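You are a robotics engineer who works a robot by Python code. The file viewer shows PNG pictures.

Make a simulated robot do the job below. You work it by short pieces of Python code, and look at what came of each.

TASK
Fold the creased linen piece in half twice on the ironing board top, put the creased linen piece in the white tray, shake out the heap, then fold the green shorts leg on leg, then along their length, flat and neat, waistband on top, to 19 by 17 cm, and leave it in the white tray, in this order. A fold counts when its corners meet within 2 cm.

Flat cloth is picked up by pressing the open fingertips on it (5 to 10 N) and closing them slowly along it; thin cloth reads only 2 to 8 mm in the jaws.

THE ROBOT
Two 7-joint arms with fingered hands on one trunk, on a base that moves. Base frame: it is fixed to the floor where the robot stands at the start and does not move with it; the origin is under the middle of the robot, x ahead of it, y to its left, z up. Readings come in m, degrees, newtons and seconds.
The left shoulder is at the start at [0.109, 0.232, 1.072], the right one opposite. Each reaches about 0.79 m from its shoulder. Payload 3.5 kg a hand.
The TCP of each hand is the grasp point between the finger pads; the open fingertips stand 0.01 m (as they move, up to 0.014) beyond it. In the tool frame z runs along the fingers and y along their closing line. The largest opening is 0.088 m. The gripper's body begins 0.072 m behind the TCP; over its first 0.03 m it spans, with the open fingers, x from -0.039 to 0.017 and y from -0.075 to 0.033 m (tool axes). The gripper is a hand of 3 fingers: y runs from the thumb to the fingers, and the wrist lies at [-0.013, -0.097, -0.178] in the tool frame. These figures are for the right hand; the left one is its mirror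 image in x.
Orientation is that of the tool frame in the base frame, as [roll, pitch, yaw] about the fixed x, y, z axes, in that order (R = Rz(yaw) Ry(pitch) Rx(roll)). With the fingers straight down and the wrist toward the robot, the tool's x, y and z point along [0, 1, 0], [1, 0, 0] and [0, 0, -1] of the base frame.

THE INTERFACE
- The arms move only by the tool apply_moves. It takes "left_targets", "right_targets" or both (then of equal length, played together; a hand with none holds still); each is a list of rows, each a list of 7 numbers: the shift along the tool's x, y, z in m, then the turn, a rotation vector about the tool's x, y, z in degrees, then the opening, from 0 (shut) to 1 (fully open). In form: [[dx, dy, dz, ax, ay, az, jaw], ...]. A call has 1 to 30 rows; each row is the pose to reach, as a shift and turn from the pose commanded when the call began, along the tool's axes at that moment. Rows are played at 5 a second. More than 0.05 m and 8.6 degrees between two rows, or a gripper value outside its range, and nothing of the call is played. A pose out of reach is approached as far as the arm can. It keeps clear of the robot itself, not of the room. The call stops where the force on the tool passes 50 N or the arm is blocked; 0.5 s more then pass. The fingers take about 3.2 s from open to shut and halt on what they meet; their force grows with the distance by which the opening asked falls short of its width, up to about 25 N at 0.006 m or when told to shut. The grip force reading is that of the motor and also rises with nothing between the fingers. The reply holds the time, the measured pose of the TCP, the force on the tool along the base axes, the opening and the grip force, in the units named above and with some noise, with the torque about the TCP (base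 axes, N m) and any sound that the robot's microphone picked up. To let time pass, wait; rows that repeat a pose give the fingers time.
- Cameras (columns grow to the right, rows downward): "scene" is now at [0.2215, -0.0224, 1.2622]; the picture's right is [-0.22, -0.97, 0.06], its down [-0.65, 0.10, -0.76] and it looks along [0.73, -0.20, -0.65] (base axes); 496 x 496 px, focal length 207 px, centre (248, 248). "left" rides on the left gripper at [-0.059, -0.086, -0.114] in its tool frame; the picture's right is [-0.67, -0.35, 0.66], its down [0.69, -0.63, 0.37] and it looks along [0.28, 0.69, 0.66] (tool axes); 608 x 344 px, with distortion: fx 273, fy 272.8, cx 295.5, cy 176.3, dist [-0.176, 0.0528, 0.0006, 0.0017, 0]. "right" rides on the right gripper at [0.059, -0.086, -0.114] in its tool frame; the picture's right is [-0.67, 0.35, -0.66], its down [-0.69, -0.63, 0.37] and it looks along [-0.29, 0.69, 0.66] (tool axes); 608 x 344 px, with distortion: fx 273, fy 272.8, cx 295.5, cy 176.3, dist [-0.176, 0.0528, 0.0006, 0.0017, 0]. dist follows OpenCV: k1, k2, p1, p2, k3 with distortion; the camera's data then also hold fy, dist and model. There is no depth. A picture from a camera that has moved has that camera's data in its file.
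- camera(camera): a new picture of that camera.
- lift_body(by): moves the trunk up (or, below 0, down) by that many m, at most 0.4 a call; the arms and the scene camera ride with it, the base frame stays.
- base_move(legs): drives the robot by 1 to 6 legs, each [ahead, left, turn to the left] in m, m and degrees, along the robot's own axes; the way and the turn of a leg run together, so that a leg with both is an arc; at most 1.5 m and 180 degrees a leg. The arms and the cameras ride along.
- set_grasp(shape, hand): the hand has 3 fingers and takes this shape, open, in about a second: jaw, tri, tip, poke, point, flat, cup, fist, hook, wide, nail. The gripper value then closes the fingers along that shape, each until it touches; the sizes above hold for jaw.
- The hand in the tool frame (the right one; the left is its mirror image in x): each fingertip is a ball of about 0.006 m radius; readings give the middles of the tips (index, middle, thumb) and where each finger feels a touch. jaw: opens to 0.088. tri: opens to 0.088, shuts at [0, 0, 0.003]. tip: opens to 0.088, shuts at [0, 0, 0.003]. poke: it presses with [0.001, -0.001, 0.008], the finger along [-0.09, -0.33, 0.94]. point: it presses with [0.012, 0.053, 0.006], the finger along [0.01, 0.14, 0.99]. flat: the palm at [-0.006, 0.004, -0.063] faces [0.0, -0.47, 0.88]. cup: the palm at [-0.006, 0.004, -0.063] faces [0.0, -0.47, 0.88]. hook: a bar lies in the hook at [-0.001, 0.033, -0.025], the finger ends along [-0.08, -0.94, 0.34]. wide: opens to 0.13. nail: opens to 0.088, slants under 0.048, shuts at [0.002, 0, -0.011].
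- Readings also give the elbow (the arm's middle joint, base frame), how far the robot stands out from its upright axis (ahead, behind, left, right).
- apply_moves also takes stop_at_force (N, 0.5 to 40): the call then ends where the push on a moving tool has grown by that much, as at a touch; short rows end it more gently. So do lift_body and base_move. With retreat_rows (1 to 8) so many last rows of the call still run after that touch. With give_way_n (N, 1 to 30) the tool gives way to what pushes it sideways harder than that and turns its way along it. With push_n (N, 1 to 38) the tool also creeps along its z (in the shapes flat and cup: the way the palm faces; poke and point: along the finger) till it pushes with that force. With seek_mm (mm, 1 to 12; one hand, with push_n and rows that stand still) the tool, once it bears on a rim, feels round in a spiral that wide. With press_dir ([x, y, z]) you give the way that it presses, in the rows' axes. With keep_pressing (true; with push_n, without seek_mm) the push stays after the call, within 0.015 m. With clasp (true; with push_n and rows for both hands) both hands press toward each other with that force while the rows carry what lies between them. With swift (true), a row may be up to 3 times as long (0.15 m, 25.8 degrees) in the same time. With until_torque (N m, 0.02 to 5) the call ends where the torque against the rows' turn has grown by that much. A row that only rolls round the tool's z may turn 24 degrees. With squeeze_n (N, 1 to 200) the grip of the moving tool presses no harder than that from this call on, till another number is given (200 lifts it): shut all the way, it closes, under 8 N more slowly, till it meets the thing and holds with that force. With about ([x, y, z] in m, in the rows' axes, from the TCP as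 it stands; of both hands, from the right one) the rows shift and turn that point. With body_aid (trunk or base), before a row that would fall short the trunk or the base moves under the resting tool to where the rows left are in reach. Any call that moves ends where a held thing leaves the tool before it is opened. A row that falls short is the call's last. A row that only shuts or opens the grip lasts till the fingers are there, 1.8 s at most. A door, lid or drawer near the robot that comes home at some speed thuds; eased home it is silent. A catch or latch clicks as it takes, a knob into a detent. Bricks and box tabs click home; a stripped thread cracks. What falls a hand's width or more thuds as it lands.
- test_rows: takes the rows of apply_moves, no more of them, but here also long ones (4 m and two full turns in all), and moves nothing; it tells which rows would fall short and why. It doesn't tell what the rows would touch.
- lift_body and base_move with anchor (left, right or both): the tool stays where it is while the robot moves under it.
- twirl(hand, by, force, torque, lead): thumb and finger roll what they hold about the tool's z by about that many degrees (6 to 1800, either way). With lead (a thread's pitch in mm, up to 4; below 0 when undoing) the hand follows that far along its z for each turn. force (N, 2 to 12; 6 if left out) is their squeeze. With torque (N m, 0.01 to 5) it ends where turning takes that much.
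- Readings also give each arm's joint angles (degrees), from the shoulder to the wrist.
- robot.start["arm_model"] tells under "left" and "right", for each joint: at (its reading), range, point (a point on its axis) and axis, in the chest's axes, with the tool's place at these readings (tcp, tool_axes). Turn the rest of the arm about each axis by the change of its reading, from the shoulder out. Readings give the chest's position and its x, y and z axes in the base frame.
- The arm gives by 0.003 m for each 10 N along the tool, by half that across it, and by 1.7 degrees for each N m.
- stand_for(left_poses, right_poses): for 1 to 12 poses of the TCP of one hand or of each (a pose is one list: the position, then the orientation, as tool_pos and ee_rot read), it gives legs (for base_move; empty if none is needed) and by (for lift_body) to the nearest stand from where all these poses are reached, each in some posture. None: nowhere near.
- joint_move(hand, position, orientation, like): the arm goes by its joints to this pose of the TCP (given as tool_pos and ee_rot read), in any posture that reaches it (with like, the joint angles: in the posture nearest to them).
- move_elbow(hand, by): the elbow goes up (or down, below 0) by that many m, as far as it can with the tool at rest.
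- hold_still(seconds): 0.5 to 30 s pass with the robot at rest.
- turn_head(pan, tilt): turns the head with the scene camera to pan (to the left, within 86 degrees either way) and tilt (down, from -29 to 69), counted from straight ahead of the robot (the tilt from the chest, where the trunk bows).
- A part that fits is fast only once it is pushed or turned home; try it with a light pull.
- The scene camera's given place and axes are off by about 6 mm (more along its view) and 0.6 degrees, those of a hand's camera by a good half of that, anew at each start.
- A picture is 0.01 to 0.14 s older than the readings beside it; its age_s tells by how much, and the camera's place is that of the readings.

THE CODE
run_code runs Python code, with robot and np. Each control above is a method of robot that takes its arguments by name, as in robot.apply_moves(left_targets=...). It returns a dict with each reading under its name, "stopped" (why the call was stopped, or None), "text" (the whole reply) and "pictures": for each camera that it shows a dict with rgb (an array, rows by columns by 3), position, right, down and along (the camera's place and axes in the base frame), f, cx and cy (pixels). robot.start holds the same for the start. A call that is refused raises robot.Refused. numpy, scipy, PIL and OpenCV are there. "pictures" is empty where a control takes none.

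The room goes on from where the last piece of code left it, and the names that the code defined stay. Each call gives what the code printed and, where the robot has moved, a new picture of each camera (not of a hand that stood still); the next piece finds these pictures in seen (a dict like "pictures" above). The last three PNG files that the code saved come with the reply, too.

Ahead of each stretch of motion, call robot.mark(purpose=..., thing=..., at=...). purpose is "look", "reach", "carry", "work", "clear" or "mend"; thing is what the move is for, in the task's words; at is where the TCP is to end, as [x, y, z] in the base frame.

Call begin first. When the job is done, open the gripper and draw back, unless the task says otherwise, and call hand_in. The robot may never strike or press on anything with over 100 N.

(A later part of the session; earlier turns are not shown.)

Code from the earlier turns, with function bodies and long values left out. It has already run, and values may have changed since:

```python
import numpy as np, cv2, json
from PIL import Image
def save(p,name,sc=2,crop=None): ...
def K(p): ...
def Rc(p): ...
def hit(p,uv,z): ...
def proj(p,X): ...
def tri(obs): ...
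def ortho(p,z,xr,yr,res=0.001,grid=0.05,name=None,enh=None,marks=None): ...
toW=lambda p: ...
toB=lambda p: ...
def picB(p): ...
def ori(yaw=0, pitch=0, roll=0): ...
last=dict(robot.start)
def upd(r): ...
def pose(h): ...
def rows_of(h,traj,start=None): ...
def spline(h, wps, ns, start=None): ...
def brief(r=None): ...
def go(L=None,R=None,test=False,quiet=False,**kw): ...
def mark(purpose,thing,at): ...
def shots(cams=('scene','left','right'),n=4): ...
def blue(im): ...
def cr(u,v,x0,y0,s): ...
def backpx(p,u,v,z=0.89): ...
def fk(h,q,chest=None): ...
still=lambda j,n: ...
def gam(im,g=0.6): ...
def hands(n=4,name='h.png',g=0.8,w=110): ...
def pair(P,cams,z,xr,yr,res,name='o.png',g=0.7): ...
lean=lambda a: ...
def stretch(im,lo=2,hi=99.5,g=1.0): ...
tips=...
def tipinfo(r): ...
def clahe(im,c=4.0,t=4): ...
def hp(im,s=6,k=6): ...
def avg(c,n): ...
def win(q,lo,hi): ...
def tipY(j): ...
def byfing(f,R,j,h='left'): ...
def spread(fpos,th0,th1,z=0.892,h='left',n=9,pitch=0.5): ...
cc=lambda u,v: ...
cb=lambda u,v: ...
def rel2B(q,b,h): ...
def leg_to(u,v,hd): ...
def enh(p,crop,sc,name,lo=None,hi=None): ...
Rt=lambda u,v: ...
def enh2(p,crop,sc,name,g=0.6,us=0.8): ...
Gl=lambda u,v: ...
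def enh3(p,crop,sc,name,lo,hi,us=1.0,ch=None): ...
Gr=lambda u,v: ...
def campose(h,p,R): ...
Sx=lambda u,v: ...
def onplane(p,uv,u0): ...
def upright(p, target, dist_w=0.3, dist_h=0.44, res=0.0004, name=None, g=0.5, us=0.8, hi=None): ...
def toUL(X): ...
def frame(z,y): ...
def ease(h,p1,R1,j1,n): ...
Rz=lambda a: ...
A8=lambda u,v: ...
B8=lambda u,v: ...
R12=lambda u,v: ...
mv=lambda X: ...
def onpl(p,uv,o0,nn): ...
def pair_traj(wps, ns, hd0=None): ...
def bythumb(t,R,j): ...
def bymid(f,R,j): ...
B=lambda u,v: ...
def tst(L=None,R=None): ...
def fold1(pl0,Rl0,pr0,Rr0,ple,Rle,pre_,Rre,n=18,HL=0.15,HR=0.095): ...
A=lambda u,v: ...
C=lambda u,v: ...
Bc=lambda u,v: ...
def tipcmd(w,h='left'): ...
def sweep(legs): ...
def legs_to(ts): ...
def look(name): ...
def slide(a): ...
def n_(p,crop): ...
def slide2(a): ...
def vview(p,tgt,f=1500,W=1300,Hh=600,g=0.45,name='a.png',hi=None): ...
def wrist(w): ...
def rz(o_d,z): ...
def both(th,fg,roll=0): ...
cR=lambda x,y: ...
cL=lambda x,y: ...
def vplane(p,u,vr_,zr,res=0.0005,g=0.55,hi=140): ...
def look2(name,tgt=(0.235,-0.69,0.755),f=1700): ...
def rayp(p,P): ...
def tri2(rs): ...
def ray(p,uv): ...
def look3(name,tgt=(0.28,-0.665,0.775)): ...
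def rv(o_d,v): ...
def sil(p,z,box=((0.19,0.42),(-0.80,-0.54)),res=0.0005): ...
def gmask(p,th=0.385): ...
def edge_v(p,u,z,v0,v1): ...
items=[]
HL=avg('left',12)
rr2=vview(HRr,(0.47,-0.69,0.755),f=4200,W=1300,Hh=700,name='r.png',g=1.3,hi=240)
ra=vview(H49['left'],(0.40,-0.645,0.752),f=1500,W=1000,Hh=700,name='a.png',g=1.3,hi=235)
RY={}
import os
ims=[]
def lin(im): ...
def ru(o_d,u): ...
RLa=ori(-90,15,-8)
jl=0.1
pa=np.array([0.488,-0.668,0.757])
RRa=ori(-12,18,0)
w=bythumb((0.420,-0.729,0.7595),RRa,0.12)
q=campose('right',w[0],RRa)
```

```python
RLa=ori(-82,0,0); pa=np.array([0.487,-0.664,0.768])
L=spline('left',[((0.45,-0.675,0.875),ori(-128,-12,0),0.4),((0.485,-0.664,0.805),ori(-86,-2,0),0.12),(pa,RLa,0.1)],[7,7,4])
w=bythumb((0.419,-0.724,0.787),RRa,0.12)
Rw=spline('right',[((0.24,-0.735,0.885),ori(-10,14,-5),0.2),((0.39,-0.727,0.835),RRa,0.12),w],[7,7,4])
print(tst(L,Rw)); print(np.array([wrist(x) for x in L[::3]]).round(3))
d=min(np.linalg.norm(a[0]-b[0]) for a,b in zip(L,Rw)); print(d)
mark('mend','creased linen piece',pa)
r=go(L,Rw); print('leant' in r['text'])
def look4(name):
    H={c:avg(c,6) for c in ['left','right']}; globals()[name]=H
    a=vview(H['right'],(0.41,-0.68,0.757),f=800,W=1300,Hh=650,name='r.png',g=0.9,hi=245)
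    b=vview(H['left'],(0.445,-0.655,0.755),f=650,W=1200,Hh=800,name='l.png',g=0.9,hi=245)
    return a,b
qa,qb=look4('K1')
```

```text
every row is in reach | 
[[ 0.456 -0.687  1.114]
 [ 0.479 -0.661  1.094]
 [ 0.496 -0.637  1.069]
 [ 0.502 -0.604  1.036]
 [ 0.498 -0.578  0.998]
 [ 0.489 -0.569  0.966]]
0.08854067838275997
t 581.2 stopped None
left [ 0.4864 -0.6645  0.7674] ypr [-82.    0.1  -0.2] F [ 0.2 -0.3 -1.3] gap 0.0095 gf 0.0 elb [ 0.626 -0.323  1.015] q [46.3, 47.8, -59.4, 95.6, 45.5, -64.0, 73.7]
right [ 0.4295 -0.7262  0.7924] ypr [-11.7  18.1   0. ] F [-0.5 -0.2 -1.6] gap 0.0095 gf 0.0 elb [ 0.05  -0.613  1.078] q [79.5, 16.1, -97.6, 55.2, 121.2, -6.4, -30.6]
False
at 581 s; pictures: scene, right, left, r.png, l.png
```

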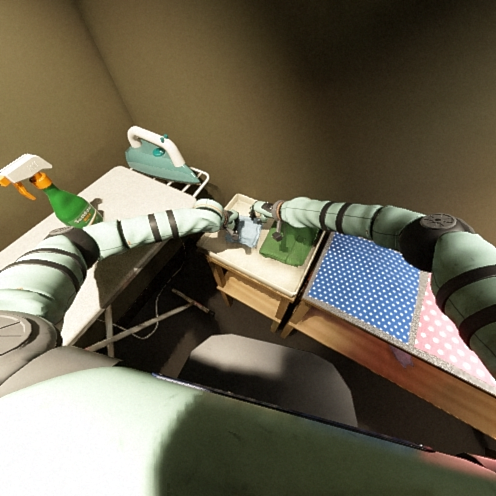

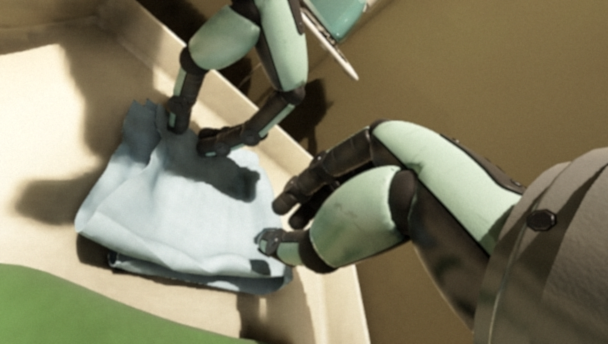

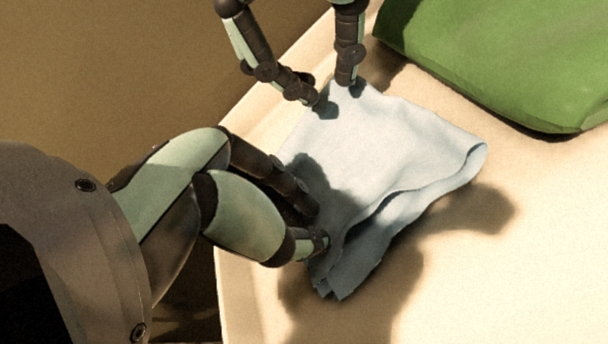

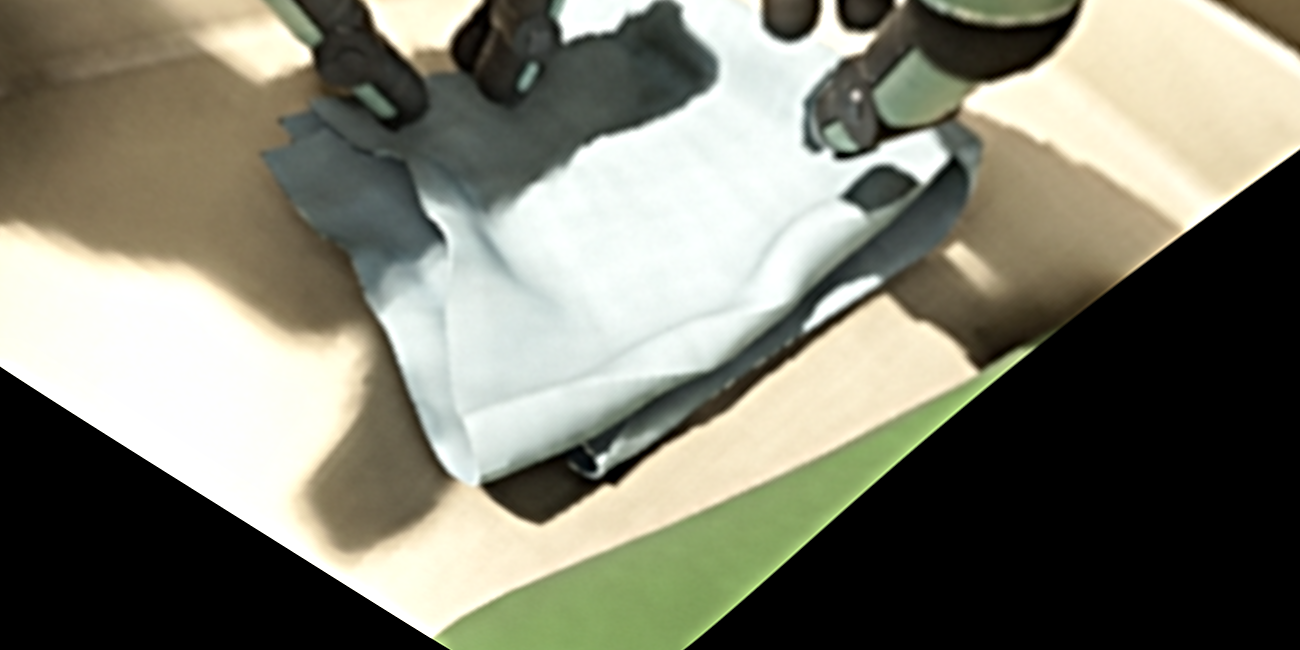

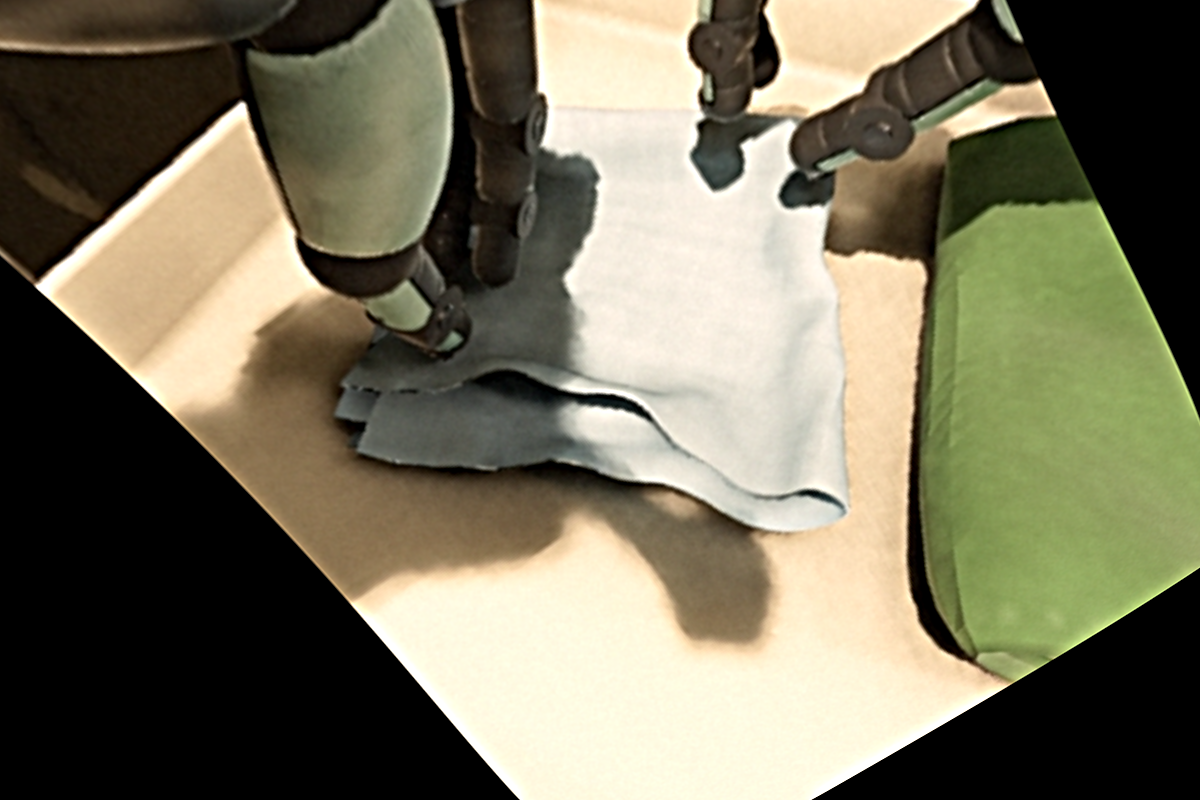

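```python
C={'top':tri2([qa(313,100),qb(342,385)]),'2nd':tri2([qa(262,153),qb(357,452)]),'3rd':tri2([qa(279,120),qb(334,415)]),'bot':tri2([qa(287,137),qb(347,445)]),'M1':tri2([qa(472,482),qb(848,510)])}
for k,v in C.items(): print(k,v)
print('M2',[rz(qa(597,474),z) for z in (0.750,0.753,0.756)], tri2([qa(597,474),ra(598,625)]))
import itertools
print({a+'-'+b:round(float(np.linalg.norm(C[a][0]-C[b][0])*1000),1) for a,b in itertools.combinations(['top','2nd','3rd','bot'],2)})
print(np.round(tips('left'),4),np.round(tips('right'),4))
```

```text
top (array([ 0.4965, -0.6333,  0.7611]), [0.0001, 0.0001])
2nd (array([ 0.4847, -0.6207,  0.7598]), [0.0008, 0.0008])
3rd (array([ 0.4933, -0.6257,  0.7609]), [0.0009, 0.0009])
bot (array([ 0.4914, -0.6243,  0.7557]), [0.0013, 0.0013])
M1 (array([ 0.3891, -0.6435,  0.7648]), [0.0024, 0.0024])
M2 [array([ 0.389, -0.661,  0.75 ]), array([ 0.387, -0.661,  0.753]), array([ 0.386, -0.66 ,  0.756])] (array([ 0.3861, -0.6616,  0.7557]), [0.0011, 0.0011])
{'top-2nd': 17.3, 'top-3rd': 8.2, 'top-bot': 11.7, '2nd-3rd': 10.0, '2nd-bot': 8.6, '3rd-bot': 5.7}
[[ 0.4834 -0.676   0.7645]
 [ 0.4966 -0.6735  0.7637]
 [ 0.4847 -0.6526  0.7657]] [[ 0.4426 -0.7245  0.7924]
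 [ 0.4403 -0.7373  0.7932]
 [ 0.4195 -0.7244  0.7861]]
at 581 s; pictures: none, as the robot has not moved
```

```python
pl=np.array([0.4845,-0.662,0.7585])
L=spline('left',[((0.485,-0.6622,0.762),RLa,0.1),(pl,RLa,0.1)],[2,2])
Rw=spline('right',[bythumb((0.419,-0.724,0.779),RRa,0.12)],[4])
mark('mend','creased linen piece',pl)
r=go(L,Rw); print(np.round(tips('left'),4))
w1=bythumb((0.4205,-0.730,0.7625),RRa,0.12); w2=bythumb((0.4225,-0.738,0.7605),RRa,0.12)
mark('mend','creased linen piece',w2[0])
r=go(R=spline('right',[w1,w2],[4,4])); print(np.round(tips('right'),4))
qa,qb=look4('K2')
```

```text
t 582.5 stopped None
left [ 0.4853 -0.6618  0.7587] ypr [-82.    0.1  -0.1] F [0.6 0.6 0.6] gap 0.0095 gf 0.0 elb [ 0.624 -0.321  1.011] q [45.4, 47.3, -59.6, 95.0, 44.0, -63.2, 73.7]
right [ 0.4285 -0.726   0.7851] ypr [-12.2  18.    0. ] F [ 0.4 -0.3  0.4] gap 0.0095 gf 0.1 elb [ 0.051 -0.611  1.072] q [78.6, 15.5, -97.3, 54.3, 120.7, -6.2, -30.8]
[[ 0.4823 -0.6732  0.7558]
 [ 0.4956 -0.6707  0.755 ]
 [ 0.4836 -0.6499  0.757 ]]
t 584.4 stopped None
left [ 0.4854 -0.6618  0.7587] ypr [-82.    0.1  -0.2] F [0.6 0.6 0.7] gap 0.0095 gf 0.1 elb [ 0.624 -0.321  1.011] q [45.4, 47.3, -59.6, 95.0, 44.0, -63.2, 73.7]
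right [ 0.4329 -0.7396  0.7661] ypr [-12.2  17.9   0.1] F [-1.5  0.7  0.8] gap 0.0095 gf 0.1 elb [ 0.062 -0.587  1.033] q [70.4, 9.8, -81.0, 41.5, 121.9, -17.3, -44.1]
[[ 0.446  -0.738   0.766 ]
 [ 0.4436 -0.7508  0.7669]
 [ 0.4229 -0.7376  0.7599]]
at 584 s; pictures: scene, right, left, r.png, l.png
```

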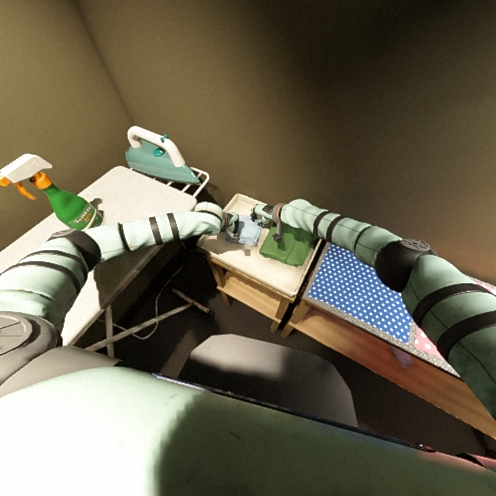

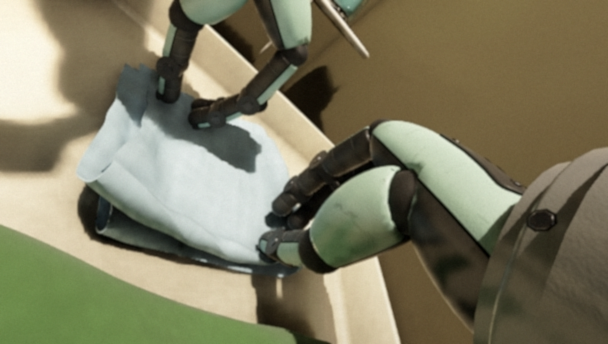

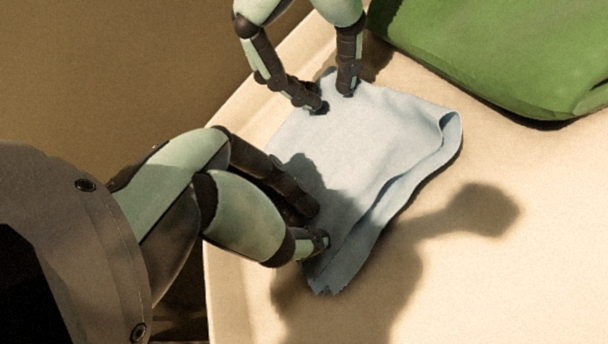

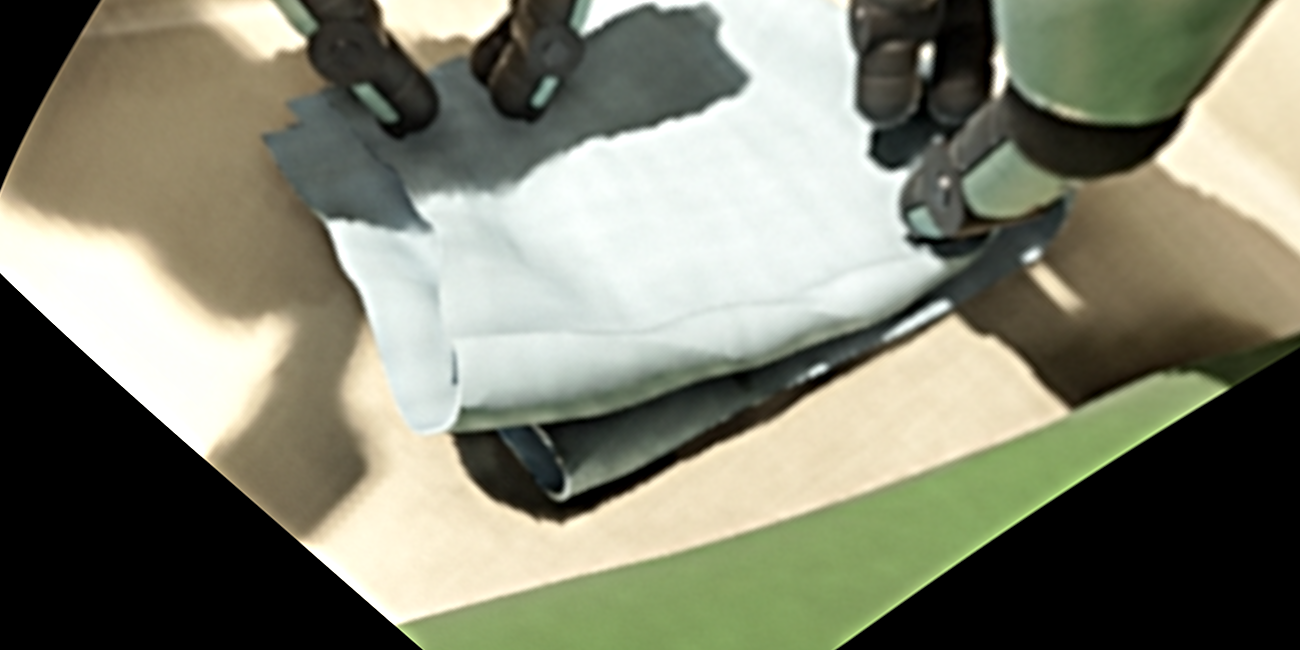

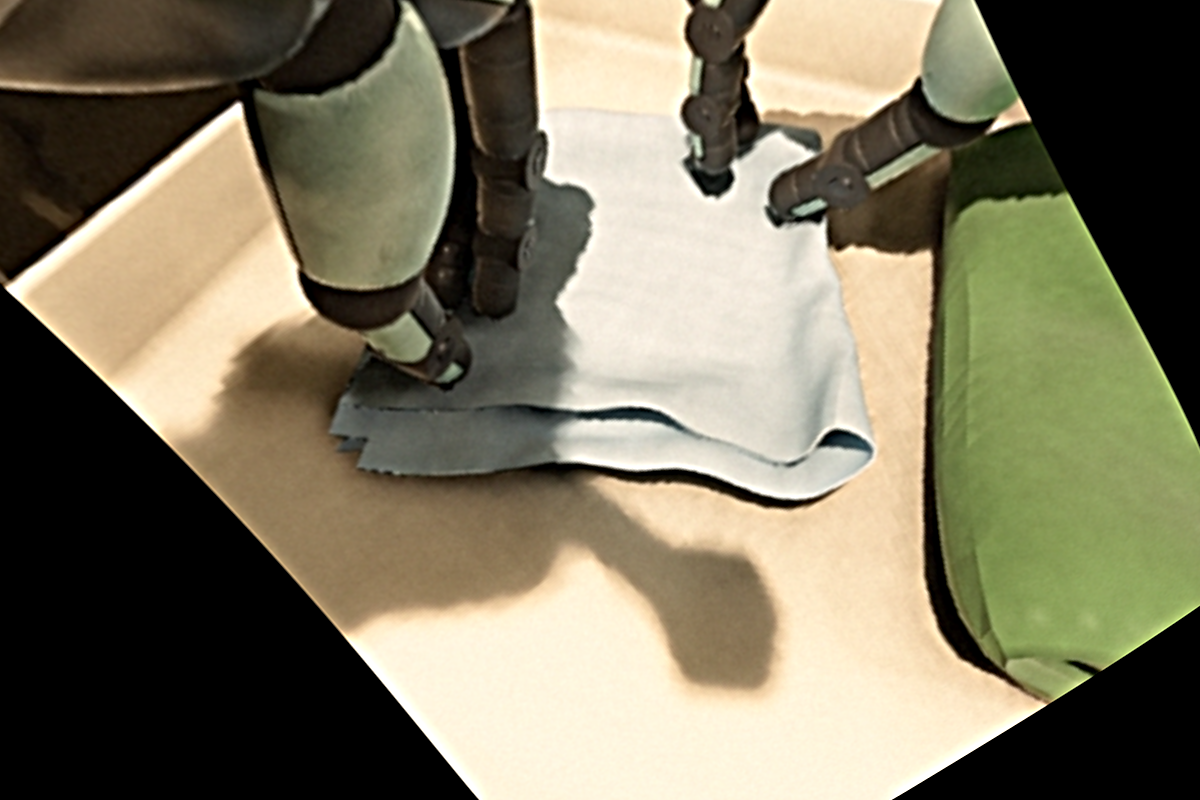

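```python
C={'top':tri2([qa(325,88),qb(343,403)]),'2nd':tri2([qa(263,135),qb(357,468)]),'3rd':tri2([qa(287,103),qb(329,433)]),'M1':tri2([qa(459,410),qb(873,452)]),'M1top':tri2([qa(452,342),qb(835,428)]),'M1bot':tri2([qa(415,430),qb(830,492)])}
for k,v in C.items(): print(k,v)
print('M2',[rz(qa(562,497),z) for z in (0.750,0.753,0.756)])
print({a+'-'+b:round(float(np.linalg.norm(C[a][0]-C[b][0])*1000),1) for a,b in itertools.combinations(['top','2nd','3rd'],2)})
a=ortho(K1['right'],0.752,(0.36,0.52),(-0.78,-0.60),res=0.0003,grid=0.02,enh=lin); b=ortho(K2['right'],0.752,(0.36,0.52),(-0.78,-0.60),res=0.0003,grid=0.02,enh=lin)
save(np.hstack([a,b]),'o.png',1)
```

```text
top (array([ 0.4952, -0.6324,  0.7555]), [0.0002, 0.0002])
2nd (array([ 0.4837, -0.6203,  0.7543]), [0.0009, 0.0009])
3rd (array([ 0.4935, -0.6248,  0.7548]), [0.0008, 0.0008])
M1 (array([ 0.3916, -0.6522,  0.7717]), [0.0013, 0.0013])
M1top (array([ 0.3994, -0.6526,  0.7747]), [0.001, 0.001])
M1bot (array([ 0.3956, -0.6459,  0.7644]), [0.0013, 0.0013])
M2 [array([ 0.389, -0.661,  0.75 ]), array([ 0.387, -0.661,  0.753]), array([ 0.385, -0.661,  0.756])]
{'top-2nd': 16.7, 'top-3rd': 7.8, '2nd-3rd': 10.8}
at 584 s; pictures: o.png
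```

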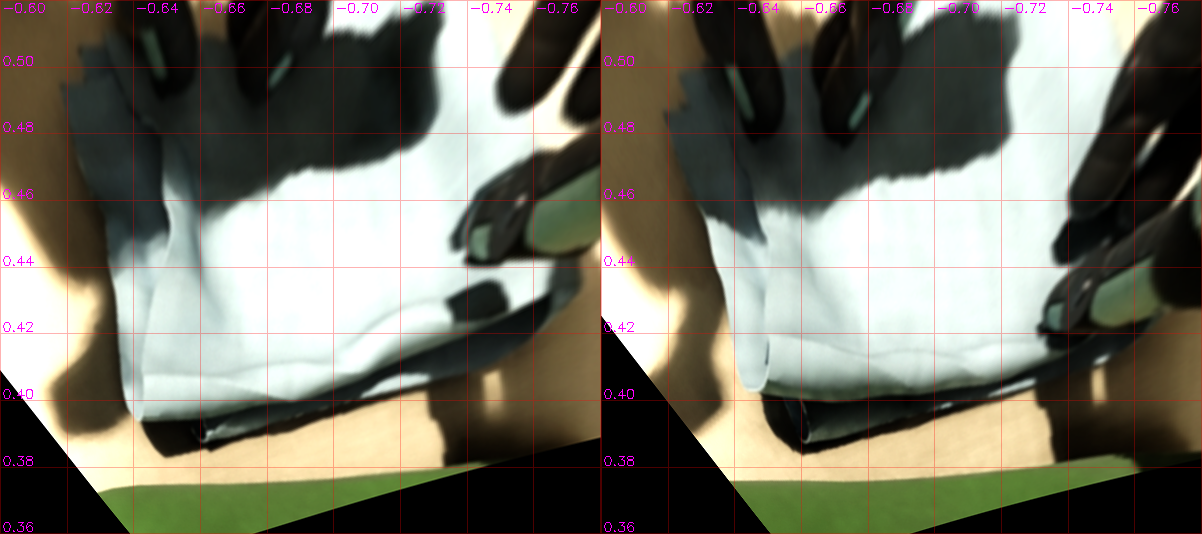

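```python
w3=bythumb((0.4238,-0.7435,0.7602),RRa,0.12); w4=bythumb((0.424,-0.7455,0.772),RRa,0.12); w5=bythumb((0.421,-0.742,0.792),RRa,0.12)
mark('mend','creased linen piece',w5[0])
r=go(R=spline('right',[w3,w4,w5],[3,3,3])); print(np.round(tips('right'),4))
qa,qb=look4('K3')
```

```text
t 586.5 stopped None
left [ 0.4853 -0.6617  0.7589] ypr [-82.    0.1  -0.1] F [0.5 0.8 0.6] gap 0.0095 gf 0.0 elb [ 0.624 -0.321  1.011] q [45.4, 47.2, -59.6, 95.0, 43.9, -63.1, 73.7]
right [ 0.4305 -0.7446  0.7989] ypr [-11.8  17.9   0.1] F [-0.2 -1.4 -1.6] gap 0.0095 gf 0.0 elb [ 0.052 -0.608  1.067] q [76.9, 14.8, -89.8, 49.3, 125.4, -13.9, -37.9]
[[ 0.4435 -0.7429  0.7988]
 [ 0.4412 -0.7557  0.7997]
 [ 0.4205 -0.7427  0.7927]]
at 587 s; pictures: scene, right, r.png, l.png
```

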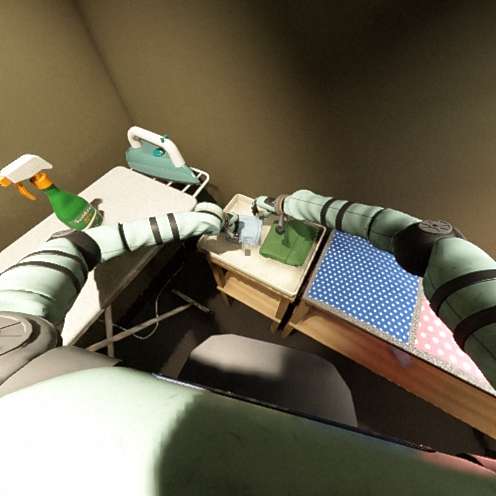

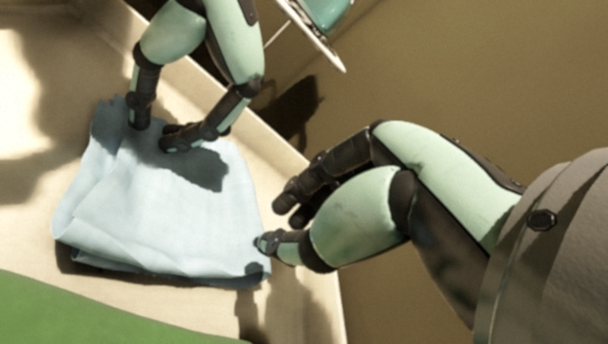

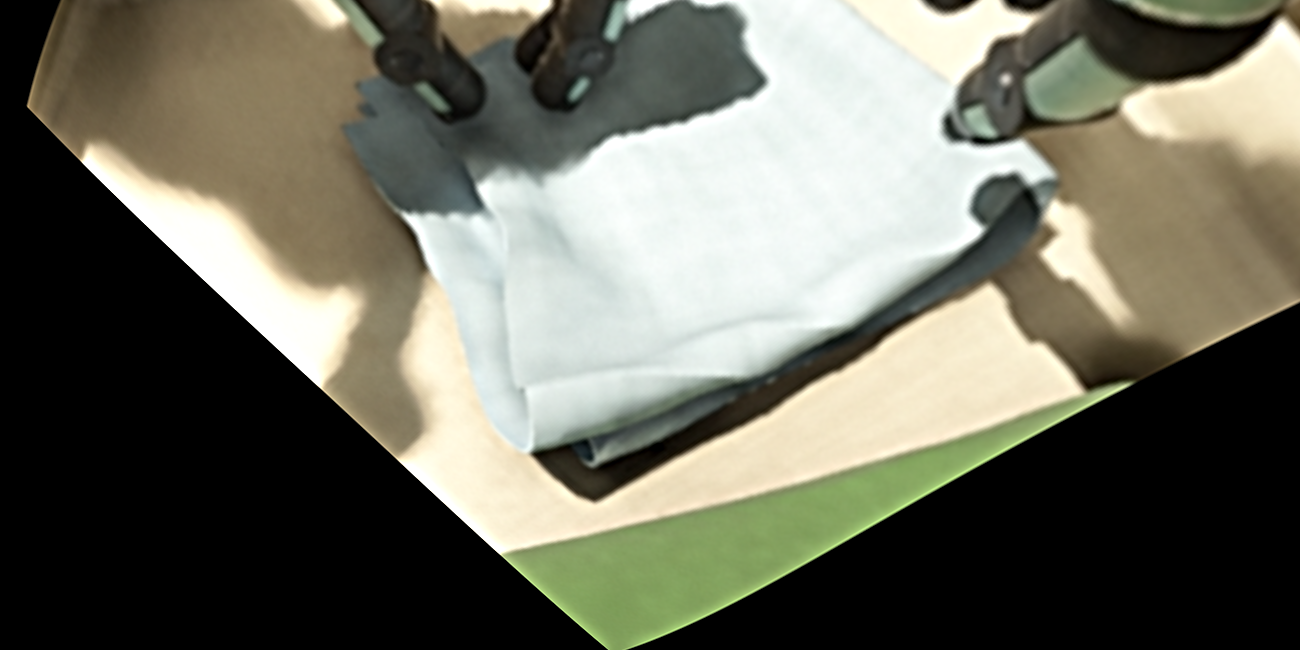

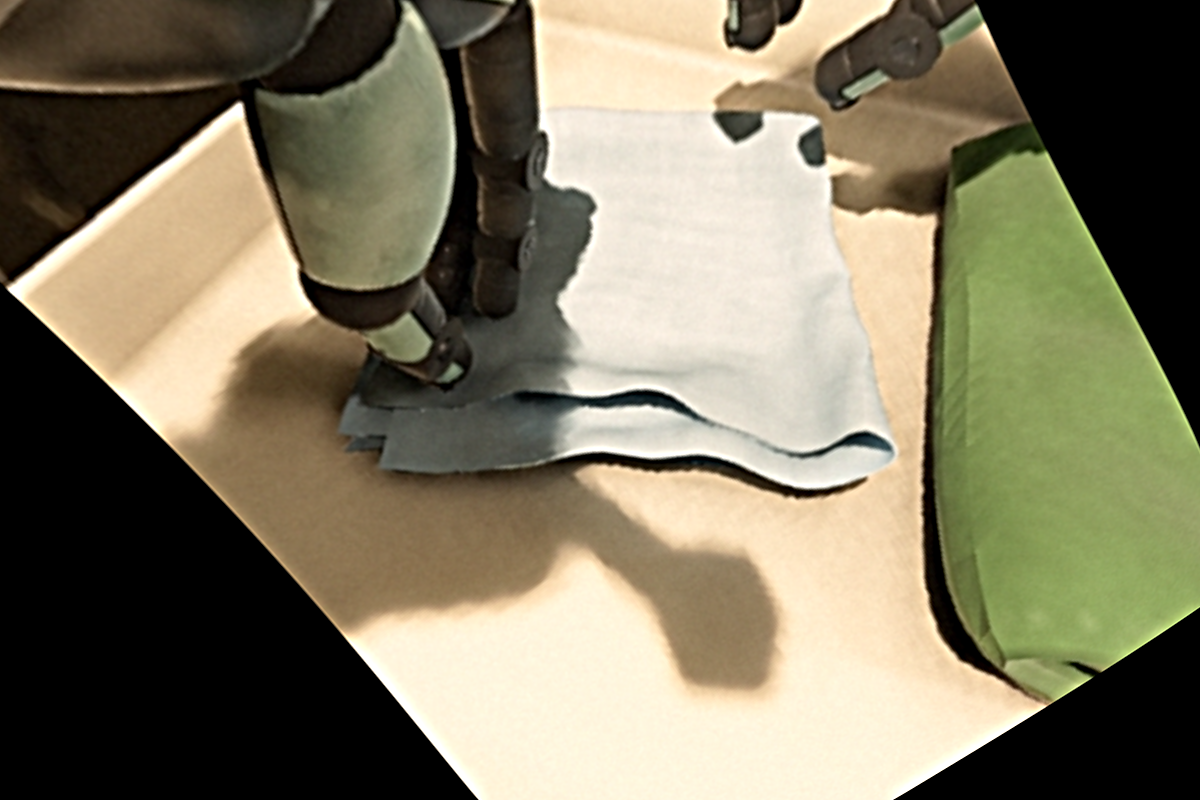

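```python
za=vview(K3['right'],(0.49,-0.627,0.755),f=3000,W=700,Hh=600,name='r.png',g=0.6,hi=140)
zb=vview(K3['left'],(0.49,-0.627,0.755),f=2000,W=700,Hh=600,name='l.png',g=0.6,hi=140)
C={'top':tri2([qa(385,75),qb(358,402)]),'2nd':tri2([qa(343,127),qb(378,468)]),'3rd':tri2([qa(357,85),qb(338,431)]),'bot':tri2([qa(360,108),qb(346,451)]),'M1':tri2([qa(530,448),qb(893,452)]),'M1top':tri2([qa(525,388),qb(865,432)])}
for k,v in C.items(): print(k,v)
print('M2',[rz(qa(592,466),z) for z in (0.750,0.753,0.756,0.759)])
print({a+'-'+b:round(float(np.linalg.norm(C[a][0]-C[b][0])*1000),1) for a,b in itertools.combinations(['top','2nd','3rd','bot'],2)})
```

```text
top (array([ 0.4907, -0.6327,  0.7583]), [0.0001, 0.0001])
2nd (array([ 0.48  , -0.6222,  0.7542]), [0.0005, 0.0005])
3rd (array([ 0.4915, -0.6258,  0.7561]), [0.0004, 0.0004])
bot (array([ 0.4912, -0.6246,  0.7497]), [0.0004, 0.0004])
M1 (array([ 0.3863, -0.6571,  0.7663]), [0.0019, 0.0019])
M1top (array([ 0.3936, -0.657 ,  0.7709]), [0.0008, 0.0008])
M2 [array([ 0.387, -0.665,  0.75 ]), array([ 0.386, -0.665,  0.753]), array([ 0.384, -0.665,  0.756]), array([ 0.383, -0.665,  0.759])]
{'top-2nd': 15.5, 'top-3rd': 7.3, 'top-bot': 11.8, '2nd-3rd': 12.2, '2nd-bot': 12.3, '3rd-bot': 6.5}
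at 587 s; pictures: r.png, l.png
```

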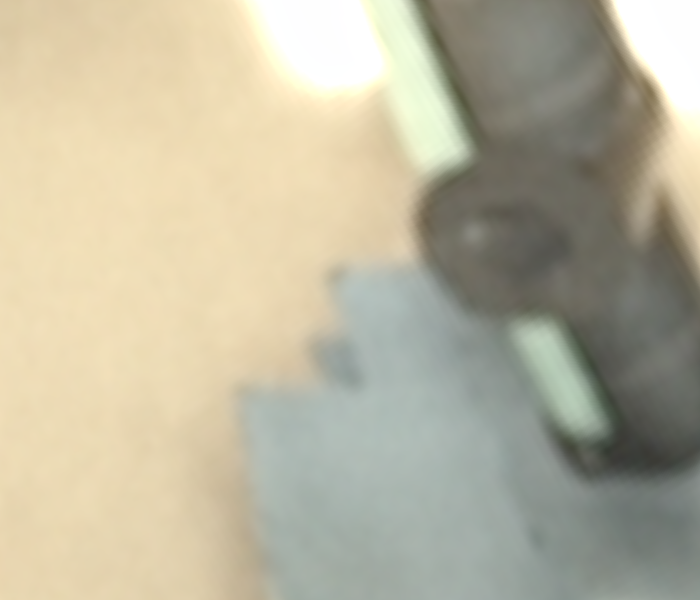

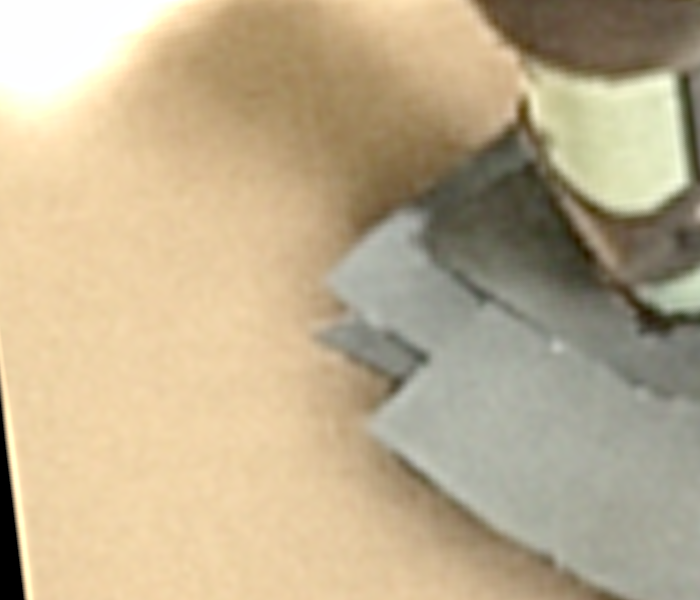

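```python
p0,R0_=pose('left')
L=spline('left',[(p0+[0,0,0.008],R0_,0.1),(p0+[0,0,0.03],R0_,0.15),(np.array((0.478,-0.66,0.81)),ori(-84,-3,0),0.3)],[3,2,3])
mark('clear','creased linen piece',L[-1][0])
r=go(L); print('leant' in r['text'])
qa,qb=look4('K4')
```

```text
t 588.6 stopped None
left [ 0.4771 -0.66    0.8097] ypr [-84.   -3.    0.2] F [ 0.3 -0.5 -1. ] gap 0.026 gf 0.0 elb [ 0.637 -0.334  1.042] q [51.4, 51.1, -59.7, 101.2, 56.3, -71.4, 73.9]
right [ 0.4306 -0.7446  0.7985] ypr [-11.7  17.9   0.2] F [-0.6 -1.1 -1. ] gap 0.0095 gf 0.1 elb [ 0.052 -0.608  1.067] q [77.1, 14.9, -90.0, 49.5, 125.4, -13.9, -37.7]
False
at 589 s; pictures: scene, left, r.png, l.png
```

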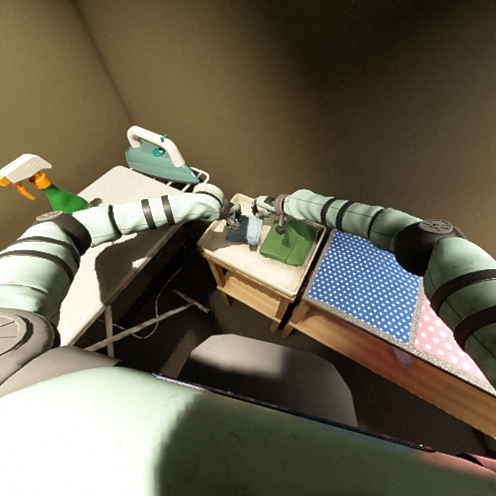

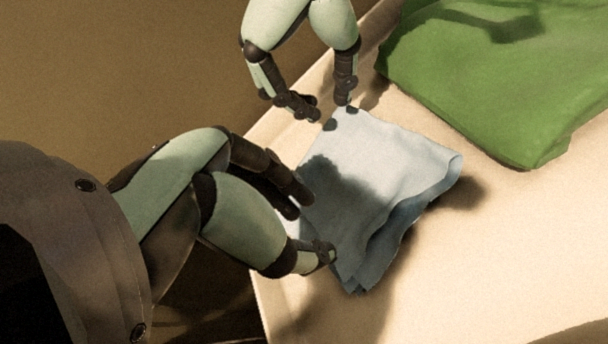

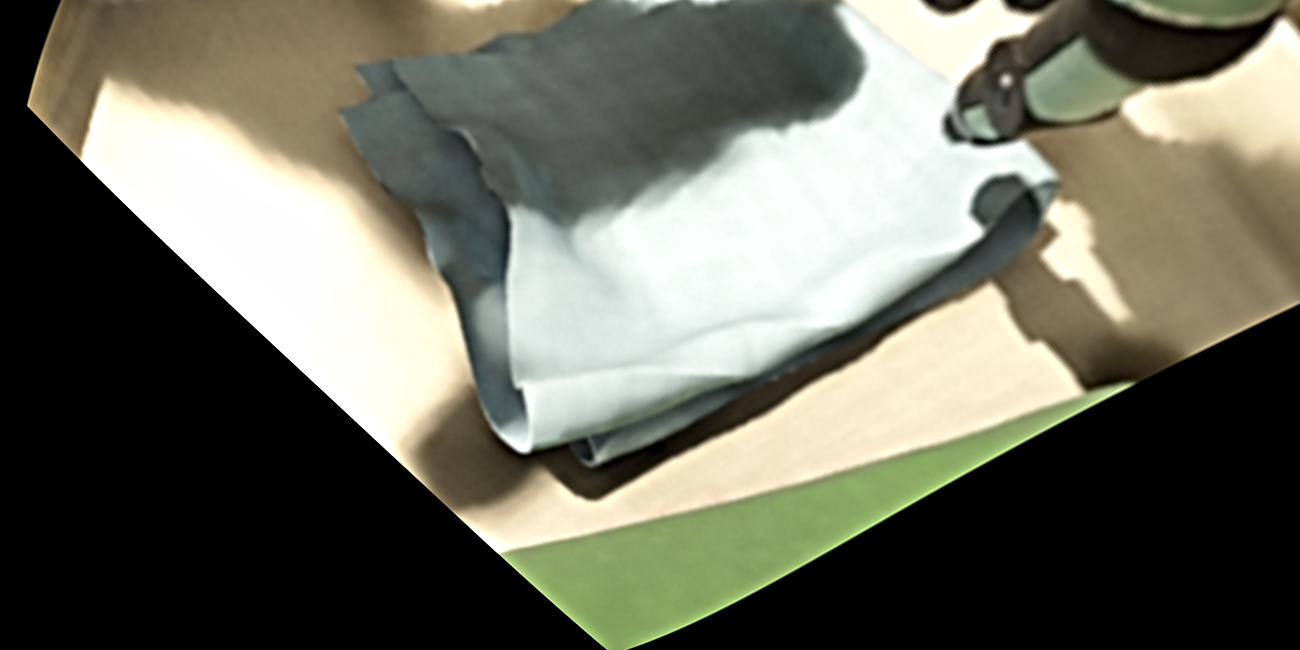

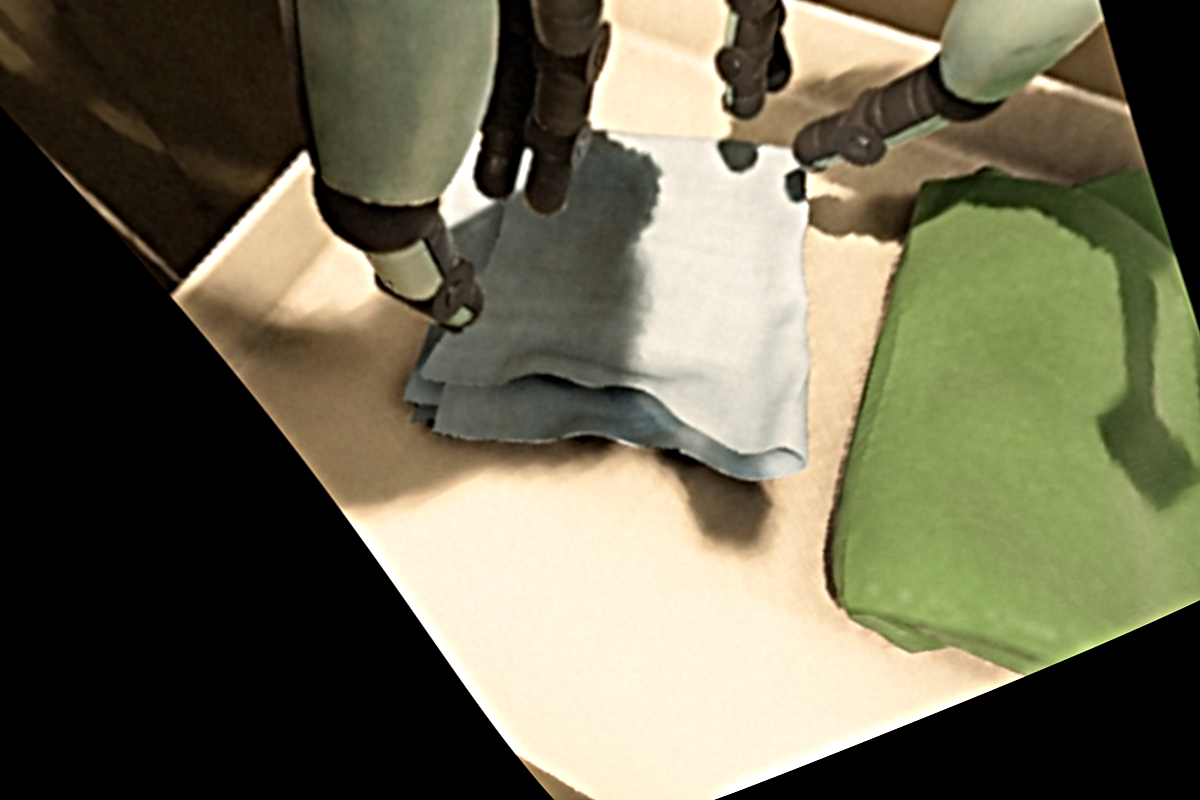

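```python
C={'top':tri2([qa(392,62),qb(420,374)]),'2nd':tri2([qa(338,111),qb(433,430)]),'3rd':tri2([qa(356,67),qb(404,398)]),'bot':tri2([qa(358,97),qb(411,419)]),'M1':tri2([qa(529,450),qb(806,462)])}
for k,v in C.items(): print(k,v)
M2=rz(qa(592,466),0.754); print('M2',M2,np.linalg.norm(M2-C['M1'][0]))
print({a+'-'+b:round(float(np.linalg.norm(C[a][0]-C[b][0])*1000),1) for a,b in itertools.combinations(['top','2nd','3rd','bot'],2)})
T=np.array([0.235,-0.81,0.753]); res=[]
for yaw in (-40,-30,-20,-10):
  for pit in (0,10,20):
    for rol in (-20,-10,0):
      R=ori(yaw,pit,rol)
      for pu in np.arange(0.12,0.25,0.02):
        for pv in (-0.76,-0.78,-0.79):
          for pz in (0.84,0.86):
            p=np.array([pu,pv,pz]); q=campose('right',p,R); c=q['position']
            if c[0]<0.19 and T[2]+(0.19-T[0])/(c[0]-T[0])*(c[2]-T[2])<0.802: continue
            if c[0]<0.208 and T[2]+(0.208-T[0])/(c[0]-T[0])*(c[2]-T[2])<0.780: continue
            x,y=proj(q,[T])[0]
            if not(30<x<225 and 25<y<320): continue
            d=c-T; el=np.degrees(np.arctan2(d[2],np.hypot(d[0],d[1])))
            res.append((round(np.linalg.norm(d)+0.002*el,3),round(el),yaw,pit,rol,p.round(3).tolist(),c.round(2).tolist(),round(x),round(y)))
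res.sort(key=lambda x:x[0])
for x in res[:10]: print(x)
```

```text
top (array([ 0.4927, -0.6355,  0.7606]), [0.0011, 0.0011])
2nd (array([ 0.4806, -0.623 ,  0.7586]), [0.0013, 0.0013])
3rd (array([ 0.4926, -0.6272,  0.7605]), [0.001, 0.001])
bot (array([ 0.4913, -0.625 ,  0.7526]), [0.0005, 0.0005])
M1 (array([ 0.3857, -0.6573,  0.7667]), [0.0021, 0.0021])
M2 [ 0.385 -0.665  0.754] 0.014868422915696261
{'top-2nd': 17.5, 'top-3rd': 8.3, 'top-bot': 13.3, '2nd-3rd': 12.9, '2nd-bot': 12.4, '3rd-bot': 8.3}
(np.float64(0.294), 41, -10, 20, -20, [0.24, -0.79, 0.84], [0.15, -0.68, 0.89], 187, 278)
(np.float64(0.295), 41, -30, 20, -20, [0.24, -0.79, 0.84], [0.19, -0.65, 0.89], 190, 269)
(np.float64(0.295), 41, -20, 20, -20, [0.24, -0.79, 0.84], [0.17, -0.66, 0.89], 189, 274)
(np.float64(0.296), 40, -40, 20, -20, [0.24, -0.79, 0.84], [0.22, -0.65, 0.89], 190, 265)
(np.float64(0.297), 40, -10, 20, -20, [0.24, -0.78, 0.84], [0.15, -0.67, 0.89], 196, 284)
(np.float64(0.298), 40, -40, 20, -20, [0.22, -0.79, 0.84], [0.2, -0.65, 0.89], 186, 238)
(np.float64(0.298), 39, -30, 20, -20, [0.22, -0.79, 0.84], [0.17, -0.65, 0.89], 189, 243)
(np.float64(0.298), 39, -20, 20, -20, [0.24, -0.78, 0.84], [0.17, -0.65, 0.89], 198, 278)
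(np.float64(0.299), 39, -20, 20, -20, [0.22, -0.79, 0.84], [0.15, -0.66, 0.89], 191, 248)
(np.float64(0.299), 39, -10, 20, -20, [0.22, -0.79, 0.84], [0.13, -0.68, 0.89], 193, 254)
at 589 s; pictures: none, as the robot has not moved
```

```python
L=spline('left',[((0.465,-0.645,0.87),ori(-88,-4,0),0.6),((0.44,-0.585,0.95),ori(-95,0,0),1.0)],[5,9])
Rw=spline('right',[((0.40,-0.75,0.845),ori(-13,18,-4),0.25),((0.22,-0.775,0.852),ori(-20,18,-17),0.6)],[4,10])
print(tst(L,Rw))
mark('clear','creased linen piece',L[-1][0])
r=go(L,Rw); print('leant' in r['text'])
HRf=avg('right',10); HLf=avg('left',10); HSf=avg('scene',10)
rf=vview(HRf,(0.24,-0.785,0.757),f=2000,W=1400,Hh=800,name='r.png',g=0.6,hi=170)
lf=vview(HLf,(0.33,-0.69,0.757),f=1000,W=1400,Hh=800,name='l.png',g=0.7,hi=230)
```

```text
every row is in reach | 
t 592.0 stopped None
left [ 0.4403 -0.5846  0.9503] ypr [-95.   -0.2   0. ] F [ 0.3 -0.8  0.3] gap 0.0858 gf 0.1 elb [ 0.679 -0.302  1.123] q [58.3, 67.8, -53.2, 131.1, 74.6, -82.8, 79.1]
right [ 0.2192 -0.7732  0.8527] ypr [-20.3  17.9 -17.1] F [ 1.4 -1.4 -1.3] gap 0.0559 gf 0.1 elb [-0.053 -0.644  1.234] q [104.5, 43.4, -135.8, 102.1, 141.1, 39.9, -59.5]
False
at 592 s; pictures: scene, right, left, r.png, l.png
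```

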